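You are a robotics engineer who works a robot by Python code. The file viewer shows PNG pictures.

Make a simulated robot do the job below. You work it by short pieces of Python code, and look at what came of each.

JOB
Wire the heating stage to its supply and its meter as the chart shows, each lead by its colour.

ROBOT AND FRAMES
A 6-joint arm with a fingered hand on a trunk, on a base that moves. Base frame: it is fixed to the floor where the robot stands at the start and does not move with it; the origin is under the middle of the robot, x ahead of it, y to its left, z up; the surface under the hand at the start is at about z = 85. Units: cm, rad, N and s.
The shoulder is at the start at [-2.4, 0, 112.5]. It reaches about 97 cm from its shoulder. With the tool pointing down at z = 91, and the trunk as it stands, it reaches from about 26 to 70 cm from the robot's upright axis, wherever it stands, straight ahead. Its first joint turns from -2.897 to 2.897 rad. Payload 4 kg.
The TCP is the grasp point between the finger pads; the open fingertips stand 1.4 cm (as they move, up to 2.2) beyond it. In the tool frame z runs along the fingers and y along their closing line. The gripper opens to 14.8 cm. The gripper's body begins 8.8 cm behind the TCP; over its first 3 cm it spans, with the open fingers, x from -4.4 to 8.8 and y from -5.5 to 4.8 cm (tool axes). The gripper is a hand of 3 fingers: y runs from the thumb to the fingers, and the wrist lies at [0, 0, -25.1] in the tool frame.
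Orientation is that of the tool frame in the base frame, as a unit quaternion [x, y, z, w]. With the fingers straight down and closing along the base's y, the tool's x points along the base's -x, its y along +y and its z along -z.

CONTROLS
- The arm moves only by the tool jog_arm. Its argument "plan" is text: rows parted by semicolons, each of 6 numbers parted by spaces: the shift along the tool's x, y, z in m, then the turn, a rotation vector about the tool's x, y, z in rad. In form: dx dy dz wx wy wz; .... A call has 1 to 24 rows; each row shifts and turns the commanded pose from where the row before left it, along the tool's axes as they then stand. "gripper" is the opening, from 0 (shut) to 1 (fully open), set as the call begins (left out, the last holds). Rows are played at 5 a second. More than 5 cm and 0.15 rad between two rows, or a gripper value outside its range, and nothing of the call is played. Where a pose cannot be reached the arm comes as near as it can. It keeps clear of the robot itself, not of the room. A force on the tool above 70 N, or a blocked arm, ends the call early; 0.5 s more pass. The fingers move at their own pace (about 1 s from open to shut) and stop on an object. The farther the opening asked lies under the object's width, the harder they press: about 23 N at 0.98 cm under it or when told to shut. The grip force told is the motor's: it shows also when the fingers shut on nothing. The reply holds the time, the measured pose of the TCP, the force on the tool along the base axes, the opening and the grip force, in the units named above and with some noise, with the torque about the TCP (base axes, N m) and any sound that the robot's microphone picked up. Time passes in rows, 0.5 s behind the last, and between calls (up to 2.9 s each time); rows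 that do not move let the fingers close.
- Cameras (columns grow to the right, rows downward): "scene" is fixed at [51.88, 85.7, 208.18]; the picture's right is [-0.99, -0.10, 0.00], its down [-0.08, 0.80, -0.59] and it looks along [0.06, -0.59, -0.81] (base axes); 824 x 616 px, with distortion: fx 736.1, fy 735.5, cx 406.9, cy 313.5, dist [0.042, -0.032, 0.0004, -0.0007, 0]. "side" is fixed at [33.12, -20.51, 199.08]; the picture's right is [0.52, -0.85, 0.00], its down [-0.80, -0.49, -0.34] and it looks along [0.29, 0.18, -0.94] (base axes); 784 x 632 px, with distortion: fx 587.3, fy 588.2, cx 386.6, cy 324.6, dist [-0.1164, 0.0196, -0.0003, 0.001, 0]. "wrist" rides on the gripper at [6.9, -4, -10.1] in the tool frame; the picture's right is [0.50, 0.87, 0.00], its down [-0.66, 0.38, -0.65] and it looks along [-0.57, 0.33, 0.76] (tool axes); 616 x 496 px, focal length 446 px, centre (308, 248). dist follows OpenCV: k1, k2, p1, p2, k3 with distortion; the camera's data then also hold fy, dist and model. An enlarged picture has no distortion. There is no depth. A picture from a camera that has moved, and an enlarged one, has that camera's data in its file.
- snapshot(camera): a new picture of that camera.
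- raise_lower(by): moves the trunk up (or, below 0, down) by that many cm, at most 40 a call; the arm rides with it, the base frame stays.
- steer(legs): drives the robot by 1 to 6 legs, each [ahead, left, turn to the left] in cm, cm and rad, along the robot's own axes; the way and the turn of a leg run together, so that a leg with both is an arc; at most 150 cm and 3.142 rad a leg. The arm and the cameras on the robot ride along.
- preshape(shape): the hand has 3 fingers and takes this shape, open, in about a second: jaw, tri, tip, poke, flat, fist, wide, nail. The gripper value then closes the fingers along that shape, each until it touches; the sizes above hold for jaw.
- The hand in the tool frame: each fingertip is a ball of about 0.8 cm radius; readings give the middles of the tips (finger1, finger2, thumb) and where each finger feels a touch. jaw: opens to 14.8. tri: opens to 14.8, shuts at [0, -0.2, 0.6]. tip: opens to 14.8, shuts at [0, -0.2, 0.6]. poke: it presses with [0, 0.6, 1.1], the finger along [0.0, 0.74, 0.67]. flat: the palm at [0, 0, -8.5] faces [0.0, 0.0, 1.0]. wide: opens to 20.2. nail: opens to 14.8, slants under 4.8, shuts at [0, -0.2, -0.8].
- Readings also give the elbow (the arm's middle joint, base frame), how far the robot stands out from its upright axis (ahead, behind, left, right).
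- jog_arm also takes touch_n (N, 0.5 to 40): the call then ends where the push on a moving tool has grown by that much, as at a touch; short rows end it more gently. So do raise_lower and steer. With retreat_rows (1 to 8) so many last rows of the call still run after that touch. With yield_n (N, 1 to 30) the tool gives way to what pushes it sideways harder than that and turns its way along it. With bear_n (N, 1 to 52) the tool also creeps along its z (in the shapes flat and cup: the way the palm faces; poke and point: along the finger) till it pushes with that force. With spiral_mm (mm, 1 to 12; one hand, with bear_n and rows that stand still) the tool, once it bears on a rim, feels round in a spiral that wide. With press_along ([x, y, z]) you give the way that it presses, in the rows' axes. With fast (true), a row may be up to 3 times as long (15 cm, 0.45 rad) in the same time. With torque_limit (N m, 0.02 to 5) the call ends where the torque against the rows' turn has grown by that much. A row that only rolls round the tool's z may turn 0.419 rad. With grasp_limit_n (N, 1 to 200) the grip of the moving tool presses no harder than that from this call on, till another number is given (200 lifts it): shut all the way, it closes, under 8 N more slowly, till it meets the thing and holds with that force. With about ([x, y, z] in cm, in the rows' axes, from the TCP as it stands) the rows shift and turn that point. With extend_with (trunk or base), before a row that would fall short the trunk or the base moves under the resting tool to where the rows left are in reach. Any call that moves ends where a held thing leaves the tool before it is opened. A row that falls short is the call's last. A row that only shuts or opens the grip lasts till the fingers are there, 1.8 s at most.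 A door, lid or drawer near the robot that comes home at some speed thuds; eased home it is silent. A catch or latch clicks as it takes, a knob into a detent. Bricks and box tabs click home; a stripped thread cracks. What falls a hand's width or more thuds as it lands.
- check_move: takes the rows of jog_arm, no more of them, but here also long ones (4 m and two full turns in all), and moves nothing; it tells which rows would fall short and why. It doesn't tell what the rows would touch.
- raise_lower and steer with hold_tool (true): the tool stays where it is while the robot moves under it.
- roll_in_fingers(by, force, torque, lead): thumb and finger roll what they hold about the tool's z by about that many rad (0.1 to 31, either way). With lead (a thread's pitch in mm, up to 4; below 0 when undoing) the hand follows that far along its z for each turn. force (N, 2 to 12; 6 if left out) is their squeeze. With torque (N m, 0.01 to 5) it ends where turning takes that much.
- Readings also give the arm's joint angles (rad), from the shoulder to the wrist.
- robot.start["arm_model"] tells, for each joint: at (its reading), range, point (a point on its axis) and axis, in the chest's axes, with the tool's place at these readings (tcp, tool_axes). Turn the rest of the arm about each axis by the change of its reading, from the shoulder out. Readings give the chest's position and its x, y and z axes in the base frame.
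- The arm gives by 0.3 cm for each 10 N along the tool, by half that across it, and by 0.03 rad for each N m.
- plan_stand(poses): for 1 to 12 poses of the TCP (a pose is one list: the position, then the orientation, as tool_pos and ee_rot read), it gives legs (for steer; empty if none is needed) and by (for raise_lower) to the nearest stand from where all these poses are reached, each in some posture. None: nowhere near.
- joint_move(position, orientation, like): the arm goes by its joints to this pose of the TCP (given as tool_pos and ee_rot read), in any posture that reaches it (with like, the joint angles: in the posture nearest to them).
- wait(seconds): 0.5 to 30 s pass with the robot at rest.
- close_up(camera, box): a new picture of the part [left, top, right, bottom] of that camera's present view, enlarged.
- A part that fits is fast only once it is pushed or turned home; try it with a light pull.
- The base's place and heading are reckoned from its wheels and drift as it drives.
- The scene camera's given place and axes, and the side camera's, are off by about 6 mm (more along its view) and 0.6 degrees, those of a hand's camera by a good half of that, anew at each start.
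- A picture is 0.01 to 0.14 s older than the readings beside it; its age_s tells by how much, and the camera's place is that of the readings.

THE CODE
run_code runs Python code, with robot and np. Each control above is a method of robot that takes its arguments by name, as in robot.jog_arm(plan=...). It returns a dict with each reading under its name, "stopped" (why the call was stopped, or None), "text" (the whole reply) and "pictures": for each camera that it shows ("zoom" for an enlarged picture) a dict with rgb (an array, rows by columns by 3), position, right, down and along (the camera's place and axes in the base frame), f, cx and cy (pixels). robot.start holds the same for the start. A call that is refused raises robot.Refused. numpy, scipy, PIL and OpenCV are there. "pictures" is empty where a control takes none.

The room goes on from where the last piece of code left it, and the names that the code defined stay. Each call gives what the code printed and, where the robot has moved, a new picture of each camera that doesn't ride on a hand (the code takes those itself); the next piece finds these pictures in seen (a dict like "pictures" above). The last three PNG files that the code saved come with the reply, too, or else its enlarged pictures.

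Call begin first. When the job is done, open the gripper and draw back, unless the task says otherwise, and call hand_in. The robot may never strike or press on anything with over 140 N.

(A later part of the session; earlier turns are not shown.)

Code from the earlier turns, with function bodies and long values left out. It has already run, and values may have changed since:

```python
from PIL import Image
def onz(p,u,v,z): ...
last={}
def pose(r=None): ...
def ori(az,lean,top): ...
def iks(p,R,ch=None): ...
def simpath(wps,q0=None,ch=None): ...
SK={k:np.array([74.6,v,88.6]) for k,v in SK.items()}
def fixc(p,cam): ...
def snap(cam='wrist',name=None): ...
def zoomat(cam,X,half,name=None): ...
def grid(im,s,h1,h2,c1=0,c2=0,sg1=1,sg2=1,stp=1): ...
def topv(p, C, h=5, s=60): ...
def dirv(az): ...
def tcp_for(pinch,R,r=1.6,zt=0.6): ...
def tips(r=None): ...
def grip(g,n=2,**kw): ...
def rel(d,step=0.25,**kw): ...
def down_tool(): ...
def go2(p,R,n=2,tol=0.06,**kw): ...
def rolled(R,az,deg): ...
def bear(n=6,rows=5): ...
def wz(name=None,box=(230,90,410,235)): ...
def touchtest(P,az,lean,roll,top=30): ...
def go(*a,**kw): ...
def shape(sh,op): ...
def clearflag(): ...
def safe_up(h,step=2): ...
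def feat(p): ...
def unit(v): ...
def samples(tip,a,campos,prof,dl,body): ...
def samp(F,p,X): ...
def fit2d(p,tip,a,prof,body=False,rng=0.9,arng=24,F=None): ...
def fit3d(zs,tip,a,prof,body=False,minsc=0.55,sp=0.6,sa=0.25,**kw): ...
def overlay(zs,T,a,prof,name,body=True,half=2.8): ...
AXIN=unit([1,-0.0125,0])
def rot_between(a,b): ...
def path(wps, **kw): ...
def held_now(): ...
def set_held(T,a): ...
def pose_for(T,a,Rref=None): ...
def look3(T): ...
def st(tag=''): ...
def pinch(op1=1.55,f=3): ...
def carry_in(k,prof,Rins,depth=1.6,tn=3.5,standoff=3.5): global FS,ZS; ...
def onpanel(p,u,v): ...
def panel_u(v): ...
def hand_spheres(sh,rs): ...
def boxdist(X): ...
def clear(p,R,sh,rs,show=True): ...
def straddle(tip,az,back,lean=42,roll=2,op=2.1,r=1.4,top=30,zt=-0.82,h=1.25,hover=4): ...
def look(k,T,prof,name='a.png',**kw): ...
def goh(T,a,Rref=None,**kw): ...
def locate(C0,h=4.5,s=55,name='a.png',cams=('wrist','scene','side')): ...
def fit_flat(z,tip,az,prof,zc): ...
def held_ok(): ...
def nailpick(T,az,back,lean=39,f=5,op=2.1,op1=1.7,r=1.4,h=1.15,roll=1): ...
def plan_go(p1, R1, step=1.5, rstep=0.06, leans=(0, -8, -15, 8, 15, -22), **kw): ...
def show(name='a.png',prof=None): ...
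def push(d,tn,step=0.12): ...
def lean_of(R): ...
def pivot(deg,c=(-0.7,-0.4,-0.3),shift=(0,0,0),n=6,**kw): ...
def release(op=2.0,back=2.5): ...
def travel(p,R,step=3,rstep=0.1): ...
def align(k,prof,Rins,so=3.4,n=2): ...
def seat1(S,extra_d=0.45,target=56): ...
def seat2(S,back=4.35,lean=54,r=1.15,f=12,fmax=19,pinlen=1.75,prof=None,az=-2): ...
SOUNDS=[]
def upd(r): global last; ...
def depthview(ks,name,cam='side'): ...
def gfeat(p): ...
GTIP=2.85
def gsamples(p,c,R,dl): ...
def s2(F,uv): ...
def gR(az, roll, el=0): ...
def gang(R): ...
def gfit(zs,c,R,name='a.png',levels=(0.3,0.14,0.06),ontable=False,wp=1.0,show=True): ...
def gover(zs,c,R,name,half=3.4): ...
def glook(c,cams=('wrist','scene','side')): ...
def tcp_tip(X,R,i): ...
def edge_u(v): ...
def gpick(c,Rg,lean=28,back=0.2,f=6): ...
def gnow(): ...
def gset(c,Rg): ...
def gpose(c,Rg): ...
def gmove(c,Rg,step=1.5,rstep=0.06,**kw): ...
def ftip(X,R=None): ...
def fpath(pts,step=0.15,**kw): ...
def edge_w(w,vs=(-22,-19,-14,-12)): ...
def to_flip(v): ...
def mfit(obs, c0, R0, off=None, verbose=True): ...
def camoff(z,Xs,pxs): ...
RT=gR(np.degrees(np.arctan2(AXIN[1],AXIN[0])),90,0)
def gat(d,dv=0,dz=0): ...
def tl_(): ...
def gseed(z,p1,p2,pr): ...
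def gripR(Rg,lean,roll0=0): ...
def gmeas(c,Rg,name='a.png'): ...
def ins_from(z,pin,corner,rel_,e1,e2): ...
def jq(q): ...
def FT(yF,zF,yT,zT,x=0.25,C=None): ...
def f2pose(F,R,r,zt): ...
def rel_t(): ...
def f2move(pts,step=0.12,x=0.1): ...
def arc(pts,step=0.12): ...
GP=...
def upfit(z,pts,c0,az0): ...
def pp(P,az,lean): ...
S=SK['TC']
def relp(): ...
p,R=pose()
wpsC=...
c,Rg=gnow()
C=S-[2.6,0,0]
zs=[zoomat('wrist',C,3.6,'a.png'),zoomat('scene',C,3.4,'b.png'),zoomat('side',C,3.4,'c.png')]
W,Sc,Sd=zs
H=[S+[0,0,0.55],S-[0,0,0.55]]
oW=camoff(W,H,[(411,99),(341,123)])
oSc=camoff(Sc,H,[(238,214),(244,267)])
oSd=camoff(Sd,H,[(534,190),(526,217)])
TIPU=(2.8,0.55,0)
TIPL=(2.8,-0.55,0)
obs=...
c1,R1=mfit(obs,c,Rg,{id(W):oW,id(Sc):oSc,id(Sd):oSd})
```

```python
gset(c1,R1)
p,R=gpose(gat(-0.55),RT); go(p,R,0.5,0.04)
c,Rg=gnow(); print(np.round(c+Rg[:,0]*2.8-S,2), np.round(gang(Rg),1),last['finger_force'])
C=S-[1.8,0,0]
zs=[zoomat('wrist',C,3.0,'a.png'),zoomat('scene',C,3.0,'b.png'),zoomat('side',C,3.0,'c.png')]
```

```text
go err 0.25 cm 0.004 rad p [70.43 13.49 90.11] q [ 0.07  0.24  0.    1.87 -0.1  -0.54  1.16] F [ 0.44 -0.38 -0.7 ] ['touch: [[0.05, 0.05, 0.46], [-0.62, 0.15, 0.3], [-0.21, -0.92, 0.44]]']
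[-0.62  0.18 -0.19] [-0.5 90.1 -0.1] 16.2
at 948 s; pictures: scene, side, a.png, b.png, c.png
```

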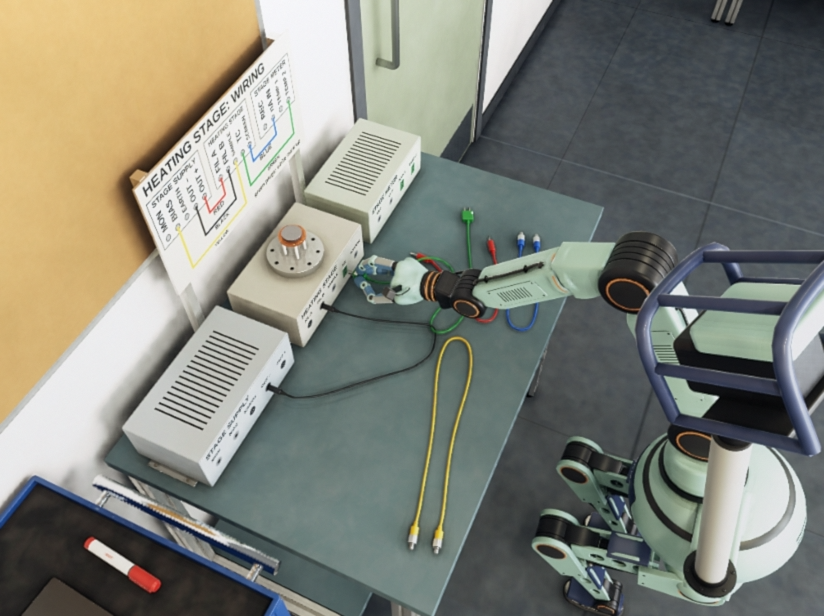

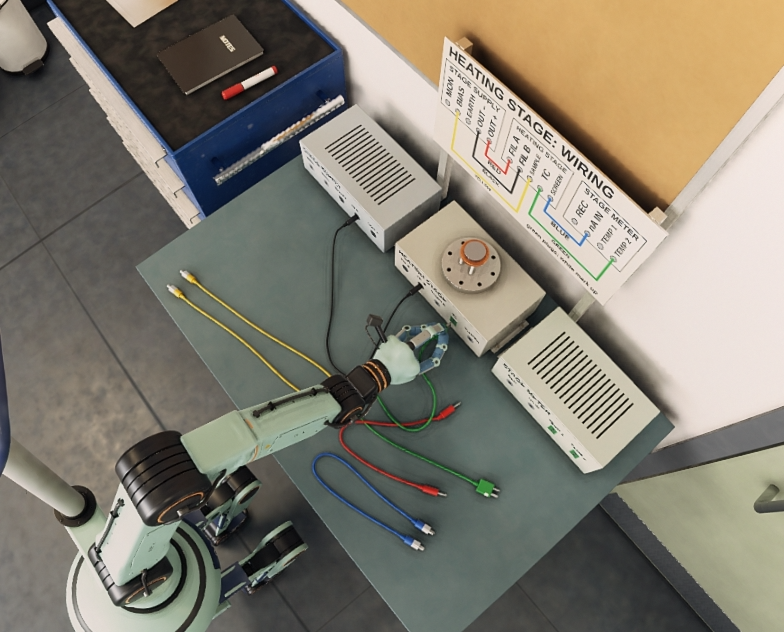

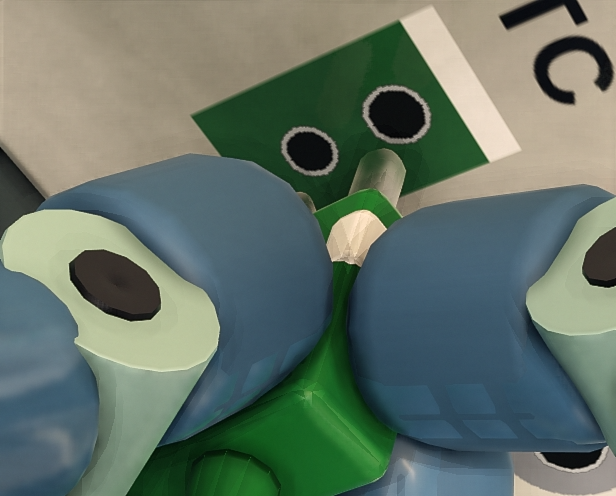

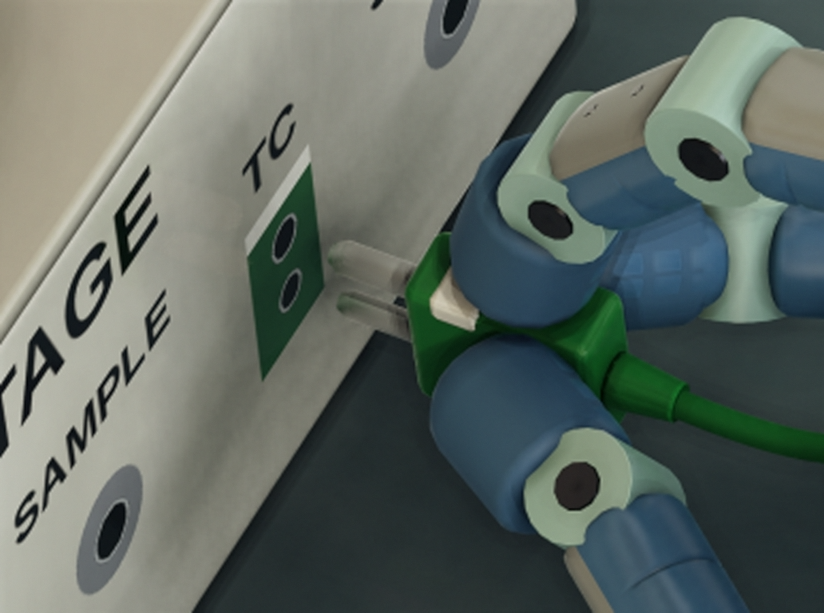

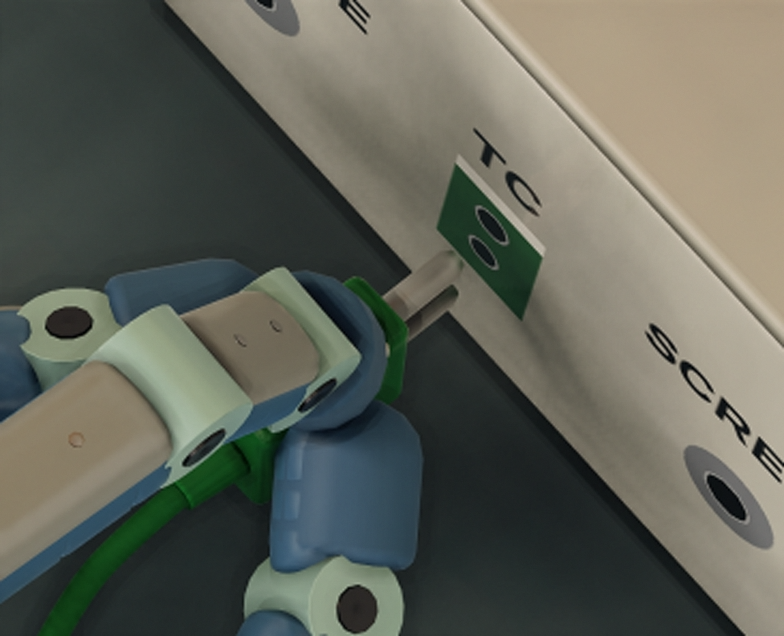

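```python
W,Sc,Sd=zs
oW=camoff(W,H,[(396,115),(309,151)]); oSc=camoff(Sc,H,[(284,238),(290,291)]); oSd=camoff(Sd,H,[(491,224),(484,252)])
obs=[(W,GP['up'],(382,162),1),(W,GP['ftl'],(371,190),1),(W,GP['rtl'],(308,396),1),(W,GP['rtr'],(384,478),1),
(Sc,TIPU,(329,253),1),(Sc,TIPL,(338,301),1),(Sc,GP['ftl'],(407,292),1),(Sc,GP['ftr'],(446,235),1),(Sc,GP['rtr'],(616,293),1),(Sc,GP['rel'],(681,402),1),
(Sd,TIPU,(456,259),1),(Sd,GP['ftl'],(354,278),1),(Sd,GP['ftr'],(404,324),1),(Sd,GP['rel'],(188,495),1),(Sd,GP['rbr'],(260,503),1)]
c2,R2=mfit(obs,c,Rg,{id(W):oW,id(Sc):oSc,id(Sd):oSd}); e=c2+R2[:,0]*2.8-S; print(e)
gset(c2,R2)
if np.hypot(e[1],e[2])<0.3:
    p0,R0=pose(); R=gpose(gat(0),RT)[1]
    path([(gpose(gat(-0.25),RT)[0],R,0.15,0.03),(gpose(gat(0.8),RT)[0],R,0.12,0.03)],touch_n=4)
    c,Rg=gnow(); print(last['stopped'],np.round(c+Rg[:,0]*2.8-S,2),last['force'],last['finger_force'],tl_())
    zs=[zoomat('wrist',C,3.0,'a.png'),zoomat('scene',C,3.0,'b.png')]
```

```text
c [71.17 13.44 88.87] az,roll,el [ 0.1 93.5  0.2] res [-0.   -0.   -0.01 -0.02 -0.03 -0.02  0.01  0.02  0.    0.01 -0.01  0.01 -0.01  0.02 -0.04 -0.06  0.05 -0.01 -0.02 -0.02  0.02 -0.06 -0.01 -0.04
  0.05  0.09 -0.11  0.01  0.02  0.05]
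[-0.67 -0.05 -0.01]
None [ 0.54 -0.11  0.18] [-3.9, 0.6, 0.0] 23.1 ['touch: [[-0.03, 0.22, 0.45], [-0.41, 0.3, 0.27], [-0.24, -0.84, 0.32]]']
at 951 s; pictures: scene, side, a.png, b.png
```

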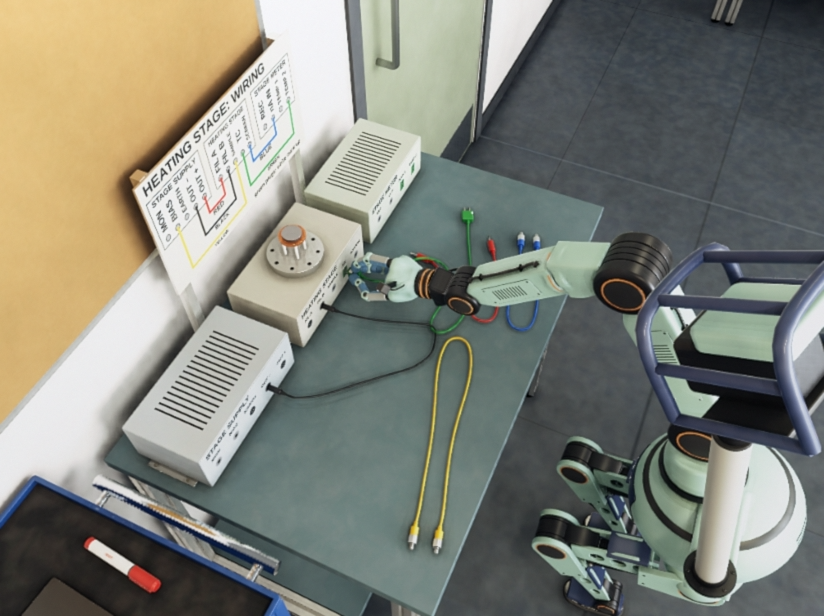

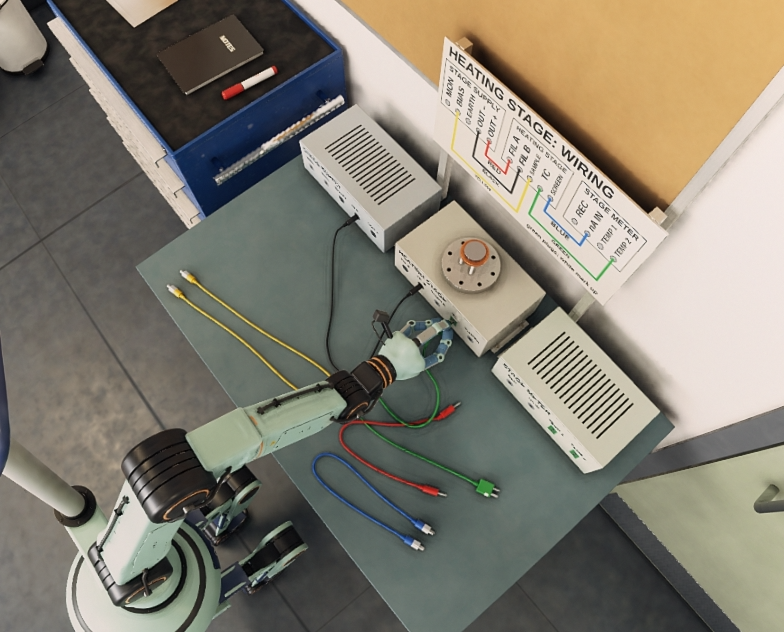

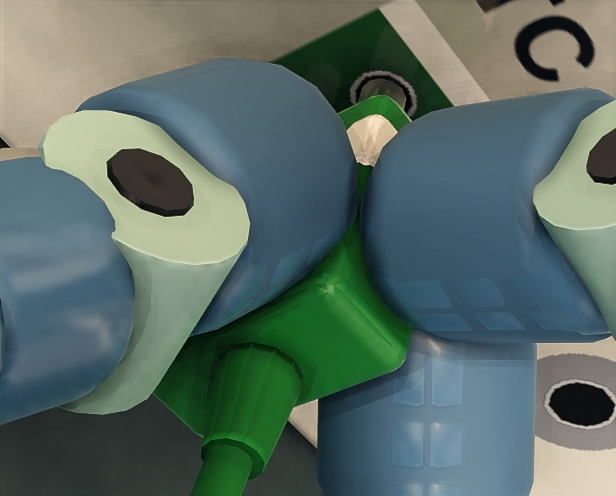

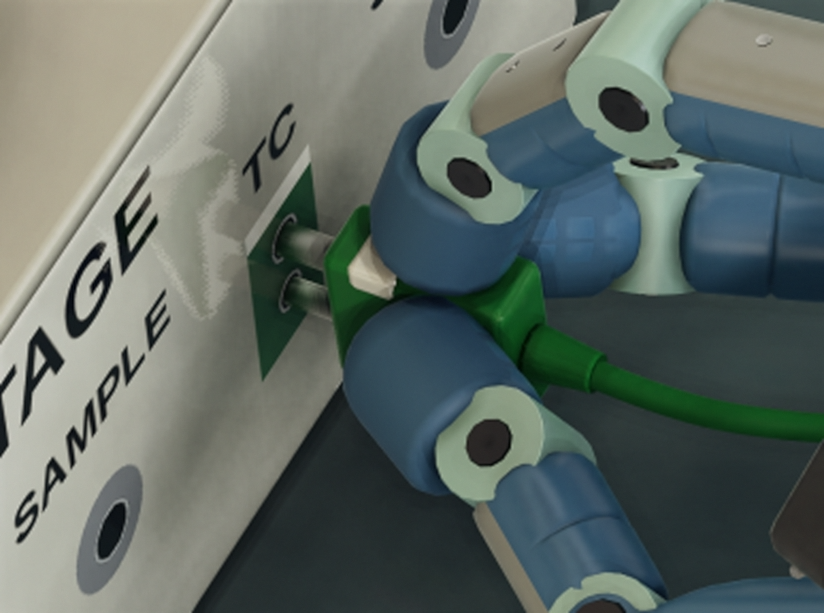

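```python
p,R=pose()
path([(p+AXIN*0.5+[0,0.05,-0.12],R,0.1,0.03),(p+AXIN*1.55+[0,0.05,-0.12],R,0.1,0.03)],touch_n=16)
c,Rg=gnow(); print(last['stopped'],np.round(c+Rg[:,0]*2.8-S,2),last['force'],last['finger_force'],tl_(),SOUNDS[-2:])
zs=[zoomat('wrist',C,3.0,'a.png'),zoomat('scene',C,3.0,'b.png'),zoomat('side',C,3.0,'c.png')]
```

```text
>>> 954.6 heard: snap
None [ 1.6  -0.01  0.29] [-14.7, 4.4, 4.6] 23.0 ['touch: [[-0.13, 0.34, 0.45], [-0.47, 0.46, 0.3], [-0.25, -0.78, 0.27]]', 'heard: snap'] [(954.6, 'heard: snap')]
at 955 s; pictures: scene, side, a.png, b.png, c.png
```

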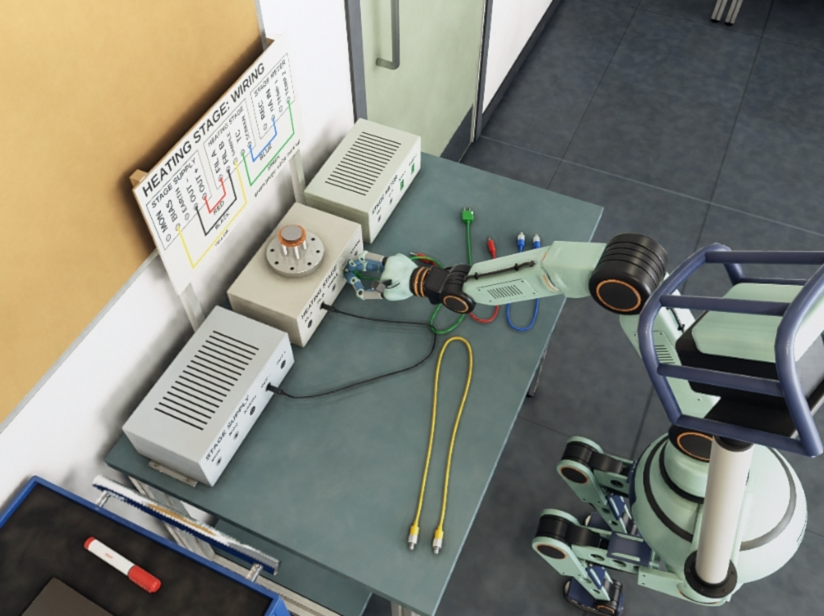

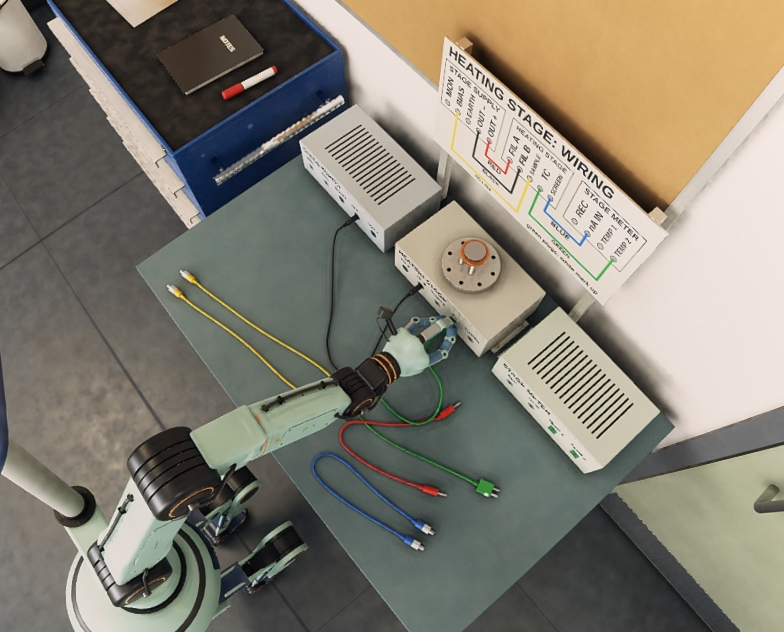

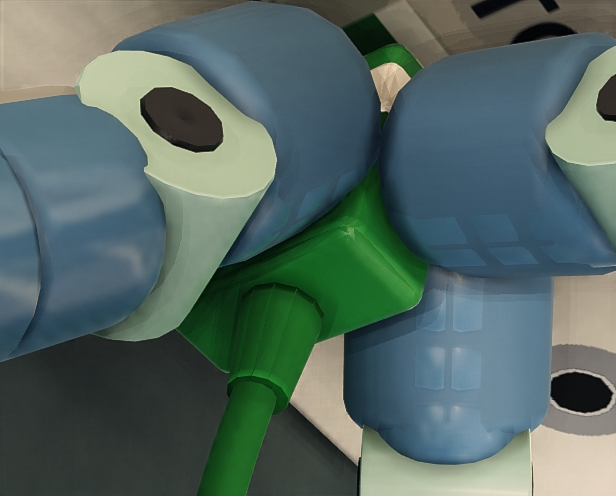

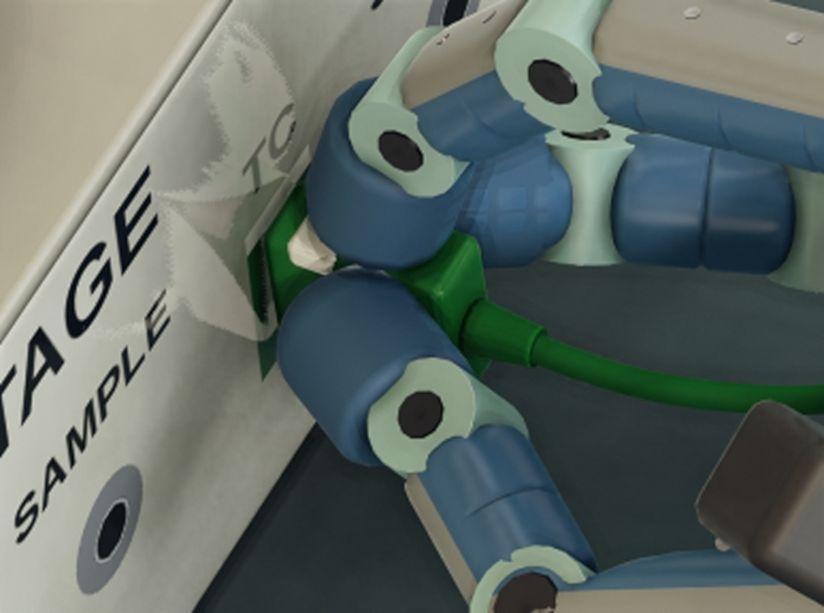

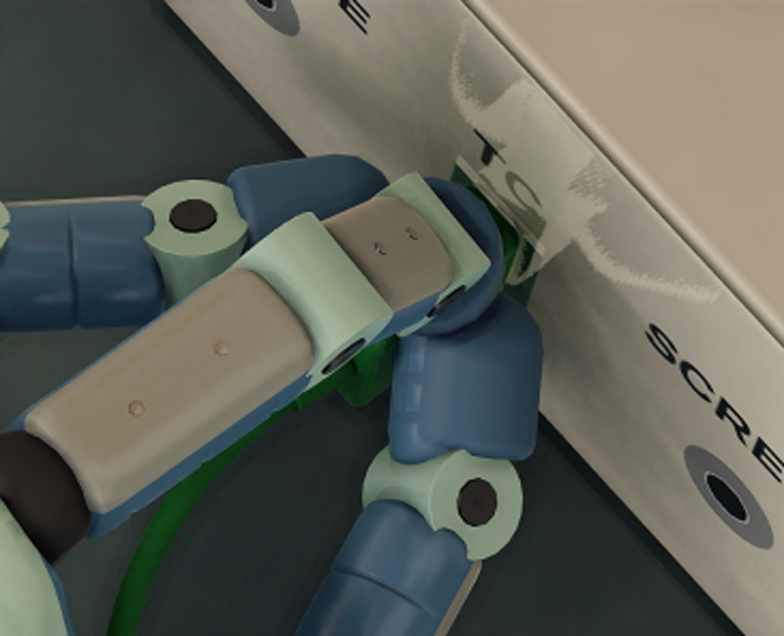

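```python
release(2.8,2.0)
print(pose()[0],last['force'],last['opening'])
p,R=pose(); go(p+[-4,0,2],R,1.2,0.05)
C=S-[1.8,0,0]
zs=[zoomat('scene',C,3.0,'b.png'),zoomat('side',C,3.0,'c.png')]
```

```text
[70.29 13.49 94.86] [0.4, -0.4, 0.4] 2.69
go err 0.10 cm 0.004 rad p [66.28 13.44 96.95] q [ 0.08  0.05  0.    1.96 -0.17 -0.43  1.29] F [ 0.76 -0.06  0.6 ] []
at 959 s; pictures: scene, side, b.png, c.png
```

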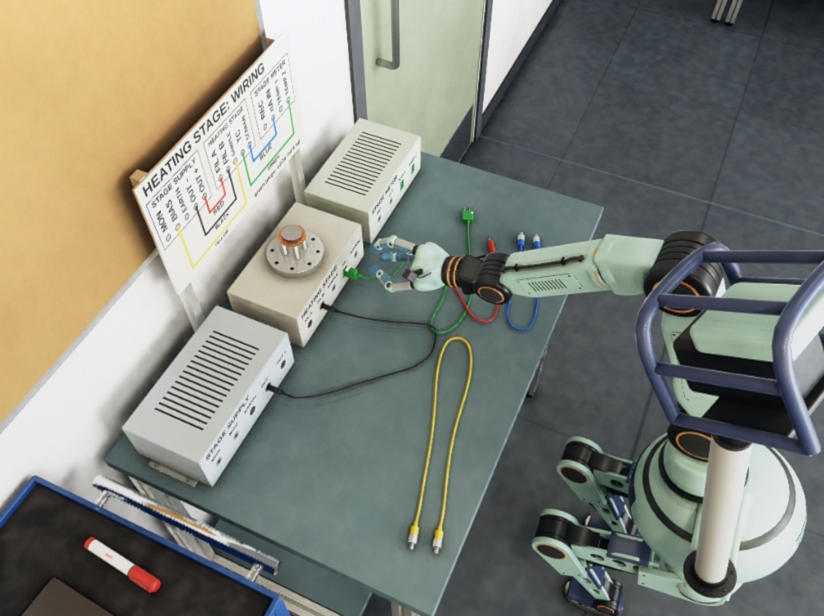

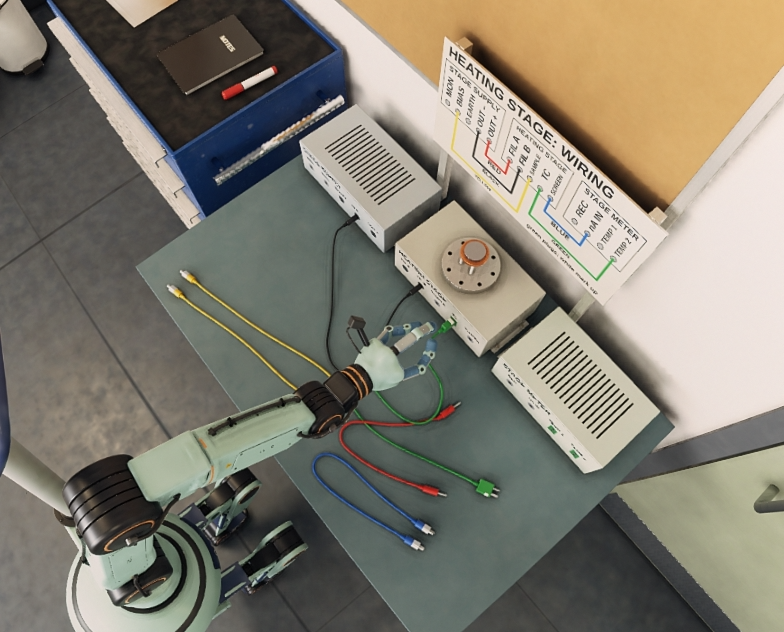

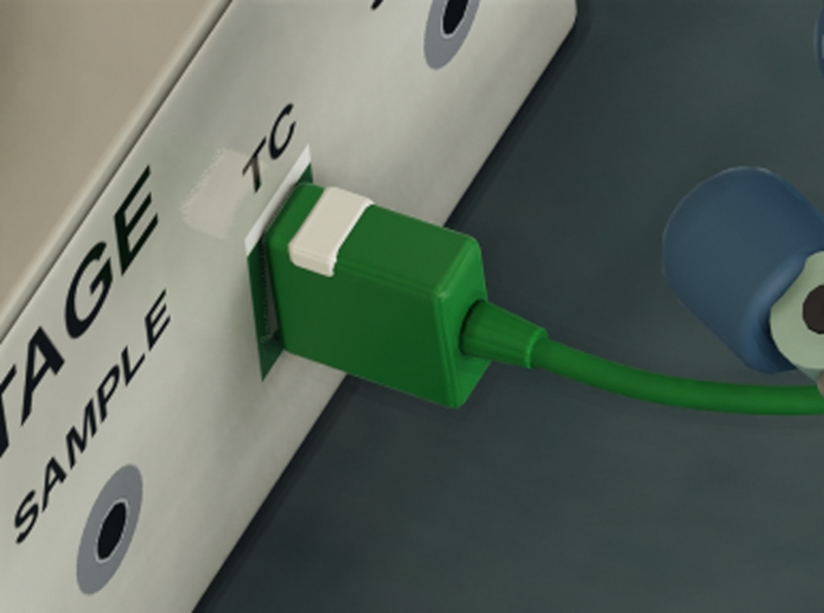

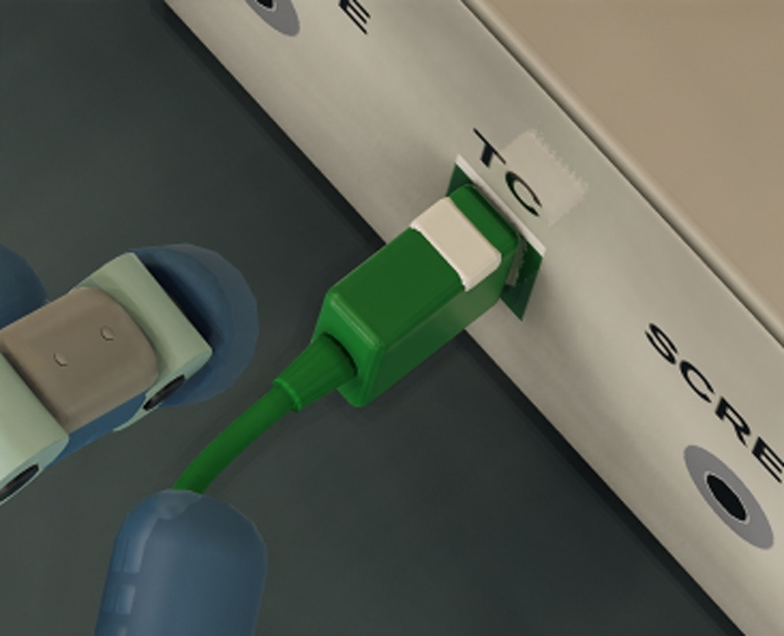

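```python
import inspect
print(GP); print(SK); print(AXIN, RT, GTIP, TIPU, TIPL)
print(pose())
```

```text
{'rtl': (-1.31, 1.16, -0.56), 'rtr': (-1.31, 1.16, 0.56), 'ftl': (1.31, 1.16, -0.56), 'ftr': (1.31, 1.16, 0.56), 'rbl': (-1.31, -1.16, -0.56), 'rbr': (-1.31, -1.16, 0.56), 'fbl': (1.31, -1.16, -0.56), 'up': (2.72, 0.55, 0), 'lo': (2.72, -0.55, 0), 'rel': (-2.38, 0, 0)}
{'MON': array([74.74, 60.82, 89.17]), 'BIAS': array([75.24, 55.61, 88.83]), 'EARTH': array([75.19, 50.08, 88.82]), 'OUT-': array([75.12, 44.57, 88.78]), 'OUT+': array([75.06, 39.04, 88.78]), 'FILA': array([74.9 , 28.49, 88.82]), 'FILB': array([74.77, 23.51, 88.87]), 'SAMPLE': array([74.68, 18.5 , 88.91]), 'TC': array([74.64, 13.5 , 88.89]), 'SCREEN': array([74.61,  8.49, 88.91]), 'REC': array([74.45, -2.98, 88.95]), 'nA': array([74.36, -8.94, 88.96]), 'T1': array([ 74.37, -14.93,  88.9 ]), 'T2': array([ 74.34, -20.97,  88.86])}
[ 1.   -0.01  0.  ] [[ 1.   -0.   -0.01]
 [-0.01 -0.   -1.  ]
 [ 0.    1.   -0.  ]] 2.85 (2.8, 0.55, 0) (2.8, -0.55, 0)
(array([66.28, 13.44, 96.95]), array([[ 0.23,  0.09,  0.97],
       [ 0.42, -0.91, -0.02],
       [ 0.88,  0.41, -0.25]]))
at 959 s; pictures: none, as the robot has not moved
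```

```python
snap('scene','a.png'); snap('side','b.png')
```

```text
at 959 s; pictures: a.png, b.png
```

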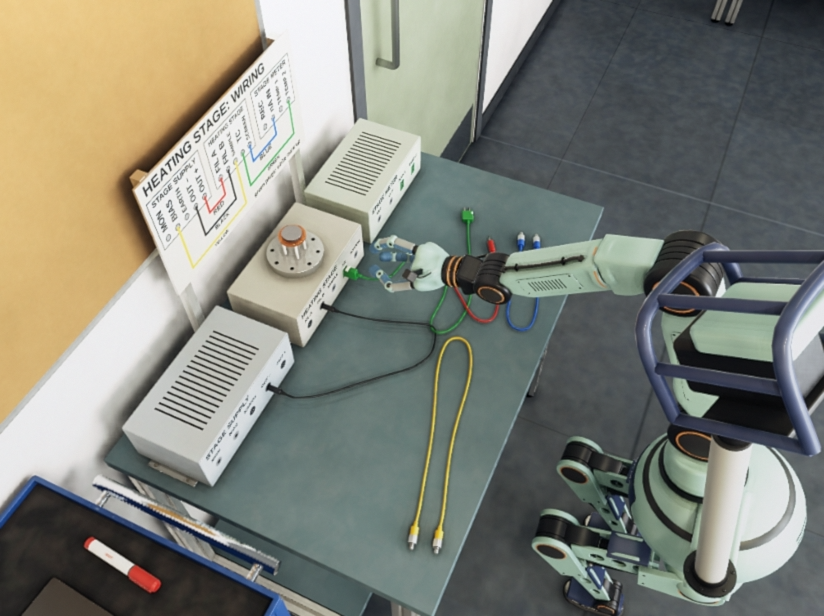

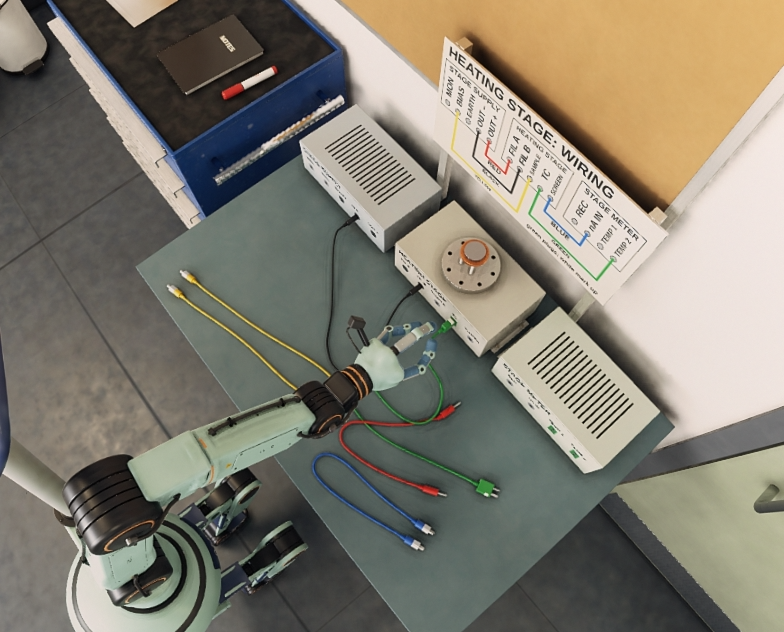

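```python
zoomat('side',[55,2,85.5],20,'a.png'); zoomat('side',[57.9,-14.6,85.5],7,'b.png'); zoomat('scene',[52,2,85.5],25,'c.png')
```

```text
at 959 s; pictures: a.png, b.png, c.png
```

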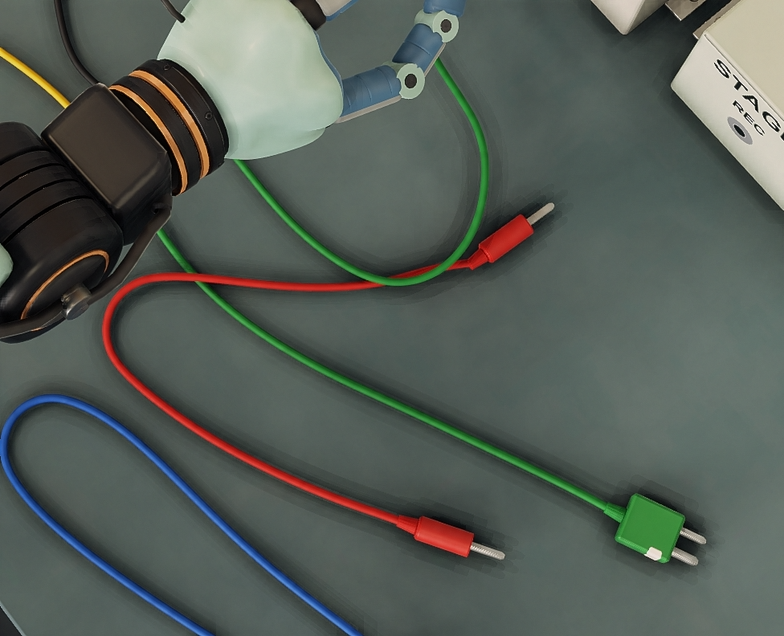

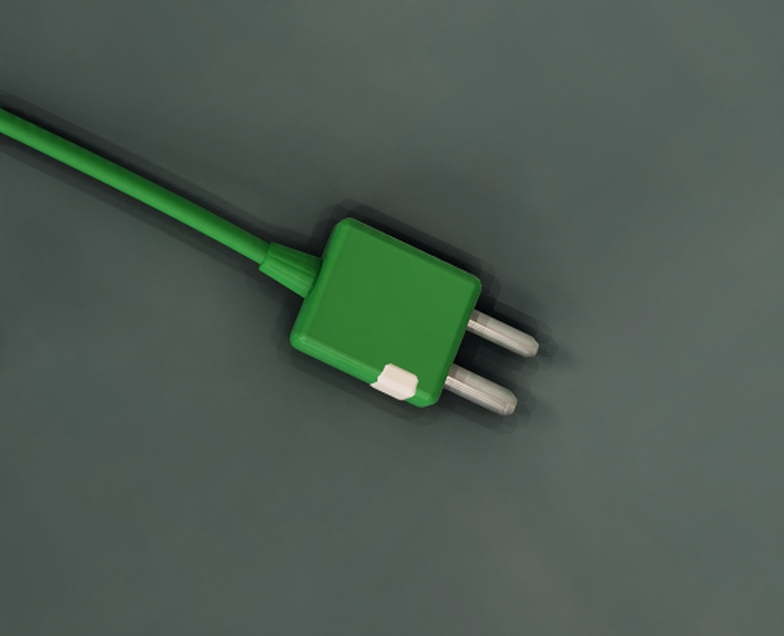

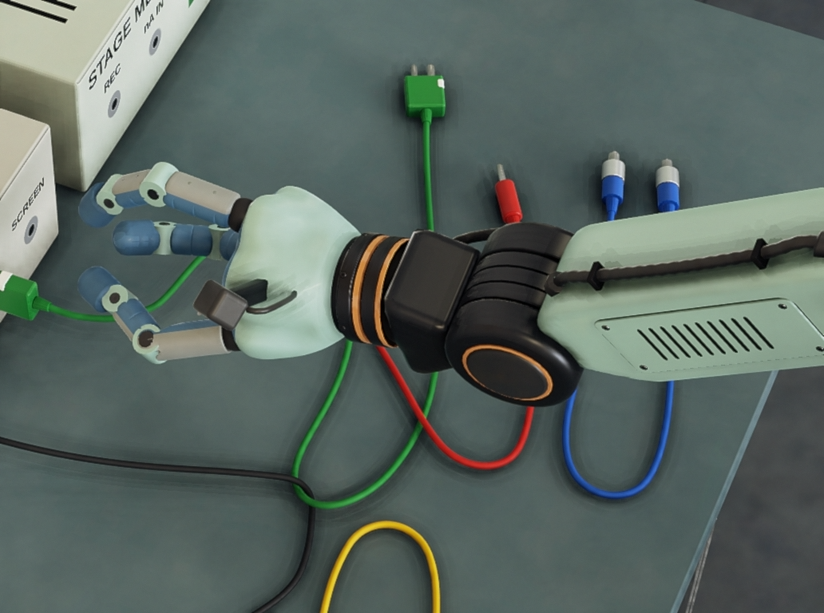

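```python
z=zoomat('side',[57.9,-14.6,85.5],7)
c2,R2=gseed(z,(538,350),(516,405),(262,256))
az=gang(R2)[0]
R=rolled(ori(az,36,30),az,1)
p=tcp_for(c2+[0,0,0.5],R,2.1,-0.82)
p0,R0=pose()
for mid in [ (np.array([62,8,100.]),ori(-10,55,30)), (np.array([60,5,100.]),ori(-20,50,30)), (np.array([60,5,100.]),ori(-30,45,30))]:
    ok,qs=simpath([mid,(p+[0,0,11],R),(p,R)])
    print(ok,np.abs(np.diff(qs,axis=0)).max(),qs[-1],qs.min(0),qs.max(0))
print(iks(p,R))
```

```text
seed [ 57.85 -14.52  85.6 ] -64.57659078069537 5.2026830633279975
False 1.5577698193112806 [ 0.13 -0.05  0.    1.85 -2.27 -0.03  3.38] [ 0.08 -0.05  0.    1.85 -2.27 -0.43  1.29] [ 0.13  0.05  0.    1.96 -0.17 -0.03  3.38]
True 1.0697193012873876 [ 0.39  0.35  0.    1.4   2.66 -0.74 -1.04] [ 0.08 -0.08  0.    1.16 -0.17 -1.   -1.63] [ 0.42  0.35  0.    1.96  2.81 -0.04  1.29]
True 0.4119926486480723 [ 0.39  0.35  0.    1.4   2.66 -0.74 -1.04] [ 0.07 -0.05  0.    1.16 -0.17 -1.   -1.34] [ 0.42  0.35  0.    1.96  2.78 -0.11  1.29]
[(array([ 0.39,  0.35,  0.  ,  1.4 ,  2.66, -0.74, -1.04]), True), (array([ 0.39,  0.35,  0.  ,  1.4 , -0.48,  0.74,  2.11]), True)]
at 959 s; pictures: 1503_zoom.png
```

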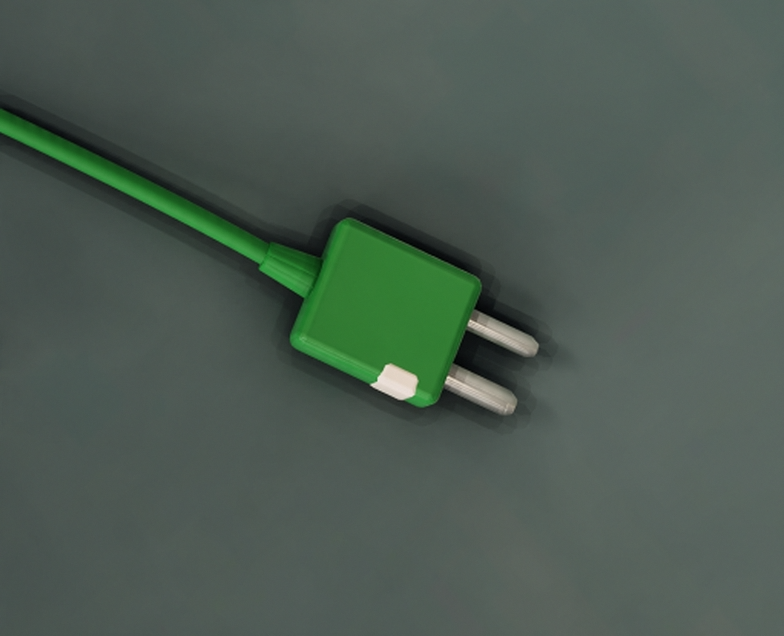

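```python
best=[]
for azm in (-25,-35,-45):
  for lm in (45,55,65):
    for pm in ([60,2,101.],[60,-5,101.]):
      mid=(np.array(pm),ori(azm,lm,30))
      ok,qs=simpath([mid,(p+[0,0,13],R)])
      best.append((not ok,np.abs(np.diff(qs,axis=0)).max(),azm,lm,pm,qs[-1].round(2),qs[:,1].min().round(2)))
for b in sorted(best,key=lambda b:b[:2])[:5]: print(b)
q=iks(p,R)[0][0]
def hp(c,az): 
    R=rolled(ori(az,36,30),az,1); return tcp_for(np.array(c)+[0,0,0.5],R,2.1,-0.82),R
ok,qs=simpath([hp([57.85,-14.5,90],az),hp([42,-16,90],-95),hp([25.5,-13.5,89.5],-122),hp([31.25,-16.3,87],-111)],q0=q)
print(ok,np.abs(np.diff(qs,axis=0)).max(),qs[-1],qs.min(0),qs.max(0))
```

```text
(False, np.float64(0.10685424284452205), -45, 65, [60, -5, 101.0], array([ 0.42,  0.3 ,  0.  ,  1.1 ,  2.79, -1.05, -1.24]), np.float64(-0.02))
(False, np.float64(0.1155151931632199), -45, 65, [60, 2, 101.0], array([ 0.42,  0.3 ,  0.  ,  1.1 ,  2.79, -1.05, -1.24]), np.float64(-0.03))
(False, np.float64(0.1242614651764008), -35, 65, [60, 2, 101.0], array([ 0.42,  0.3 ,  0.  ,  1.1 ,  2.79, -1.05, -1.24]), np.float64(-0.07))
(False, np.float64(0.13063222868724866), -35, 65, [60, -5, 101.0], array([ 0.42,  0.3 ,  0.  ,  1.1 ,  2.79, -1.05, -1.24]), np.float64(-0.05))
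(False, np.float64(0.15590464798258785), -45, 55, [60, 2, 101.0], array([ 0.42,  0.3 ,  0.  ,  1.1 ,  2.79, -1.05, -1.24]), np.float64(-0.03))
True 0.03786397656629892 [ 0.58 -0.    0.    1.93  2.54 -0.96 -0.37] [ 0.39 -0.12  0.    1.32  2.54 -1.09 -1.11] [ 0.61  0.35  0.    2.01  2.72 -0.74 -0.28]
at 959 s; pictures: none, as the robot has not moved
```

```python
go(np.array([60,-5,101.]),ori(-45,65,30),step=2.5,rstep=0.07,quiet=True)
go(p+[0,0,13],R,step=2,rstep=0.06,quiet=True)
print(pose()[0],last['joint angles'])
shape('nail',8)
go(p+[0,0,6],R,step=2,quiet=True)
zs=glook(c2)
Image.fromarray(zs[0]['rgb']).save('a.png')
```

```text
[ 58.55 -15.65  98.91] [0.415, 0.3, 0.0, 1.107, 2.787, -1.045, -1.232]
grip 8.0 0.1 [[4.17, 2.41, 0.59], [-4.22, 2.39, 0.56], [-0.01, -4.83, 0.54]] F [ 0.09  0.   -0.02] []
at 970 s; pictures: scene, side, a.png
```

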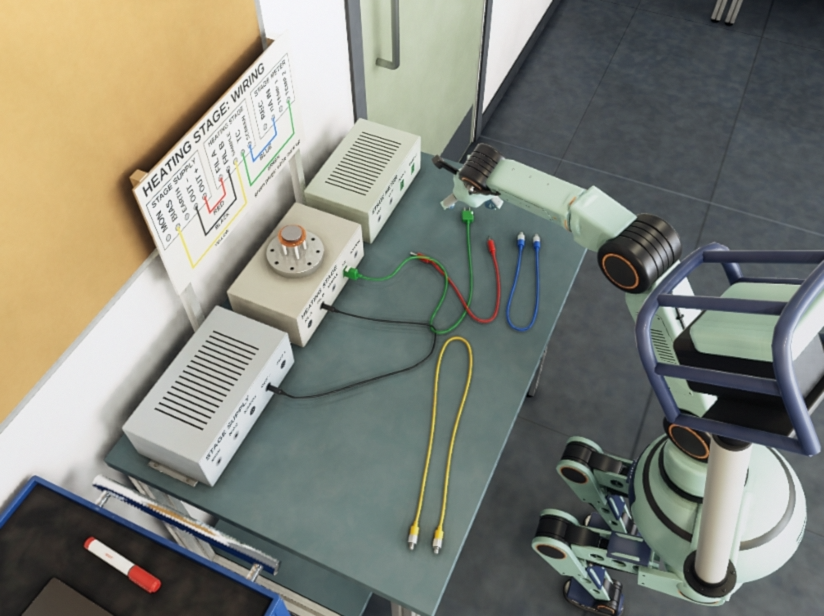

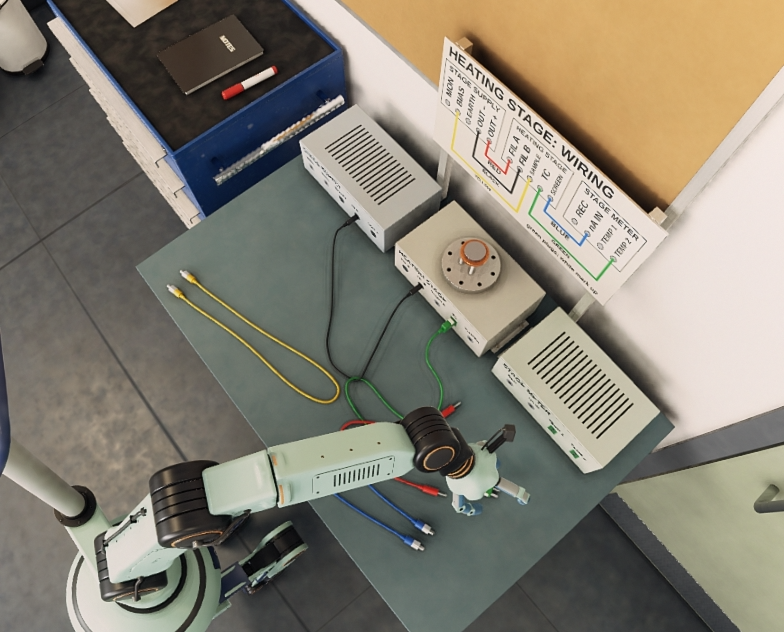

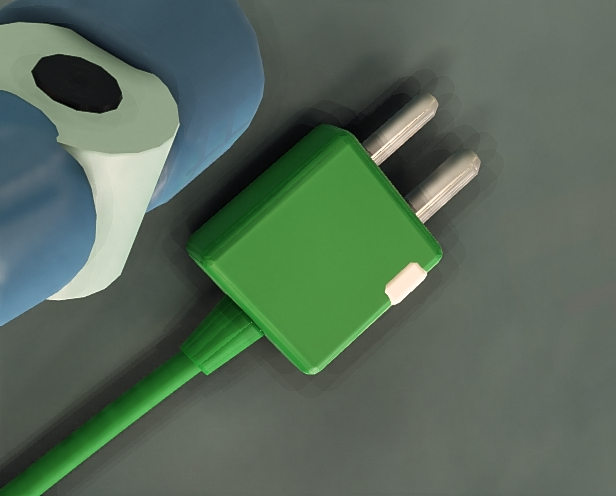

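```python
c2,R2=gseed(zs[0],(434,98),(477,157),(192,362))
print(onz(zs[0],313,372,86.15),onz(zs[0],438,250,86.15))
GC=c2.copy(); az=gang(R2)[0]
grip(3.6/14.8,5,grasp_limit_n=6)
straddle(GC,az,0.2,lean=36,roll=1,op=3.6,r=2.1,h=1.1)
zoomat('wrist',GC,4.5,'a.png')
```

```text
seed [ 57.76 -14.63  85.6 ] -65.51935620809988 5.188349125894831
[ 56.21 -13.96  86.15] [ 57.37 -16.26  86.15]
grip 3.62 0.0 [[2.12, 1.36, -0.84], [-2.23, 1.3, -0.84], [-0.02, -2.51, -0.88]] F [-0.05 -0.06 -0.09] []
clear box 9.21 cam table -0.12 f20
go2 err [-0.06  0.03  0.05] ang 0.004 F [-1.01  0.19 -0.7 ] []
STOP stopped in row 11: the force on the tool changed by as much as was asked; the commanded pose now lies on the row's line, as far along as the tool got
[[ 58.59 -17.14   3.19]
 [ 55.45 -15.26   0.93]
 [ 59.41 -13.36   1.05]] ['touch: [-, [-4.36, 2.1, -0.74], -]']
at 977 s; pictures: scene, side, a.png
```

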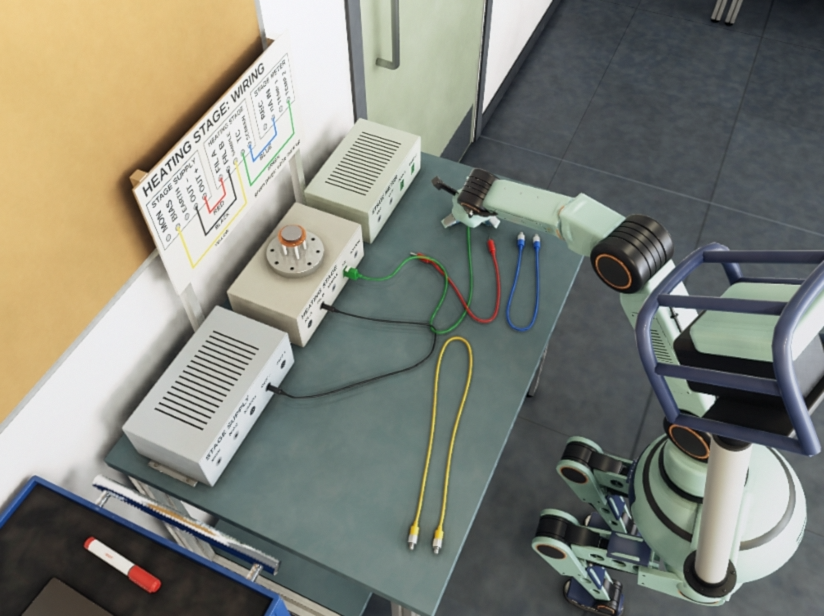

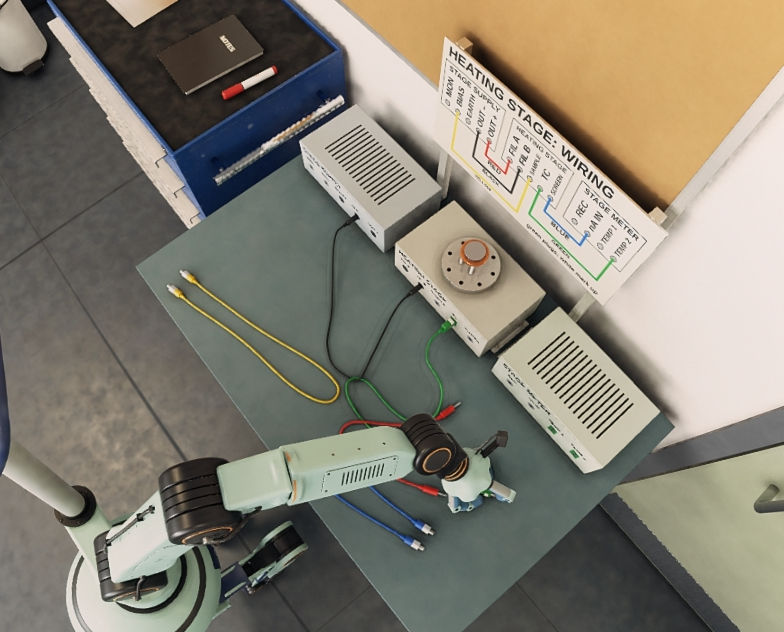

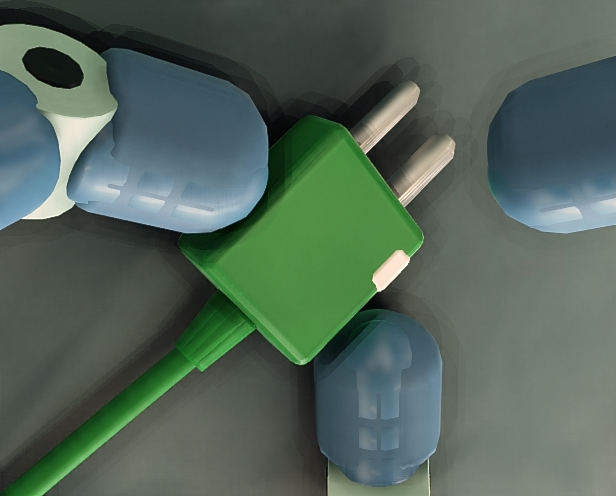

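```python
grip(2.9/14.8,4); grip(1.9/14.8,6)
gset(GC,R2)
print(tips()-[0,0,85])
p,R=pose(); path([(p+[0,0,1.5],R,0.4,1),(p+[0,0,3.5],R,1,1)]); print(tl_(),last['fingertips'])
zoomat('wrist',gnow()[0],4.5,'a.png')
```

```text
grip 2.92 3.2 [[1.71, 0.95, -1.04], [-1.84, 1.15, -0.97], [-0.02, -2.31, -0.97]] F [-0.11 -0.01  0.4 ] ['touch: [-, [-1.5, 0.49, -0.47], [-0.42, -1.73, -0.58]]']
grip 2.52 5.8 [[1.3, 0.78, -1.08], [-1.72, 1.11, -0.77], [-0.02, -2.16, -0.76]] F [-0.07  0.02  0.33] ['touch: [-, [-1.46, 0.46, -0.3], [-0.42, -1.78, -0.27]]']
[[ 58.28 -16.25   2.79]
 [ 55.93 -15.33   1.07]
 [ 59.23 -13.69   1.04]]
['touch: [-, [-1.52, 0.51, -0.27], [-0.38, -1.69, -0.34]]'] [[1.37, 0.65, -1.04], [-1.63, 1.1, -0.81], [-0.06, -2.35, -0.77]]
at 981 s; pictures: scene, side, a.png
```

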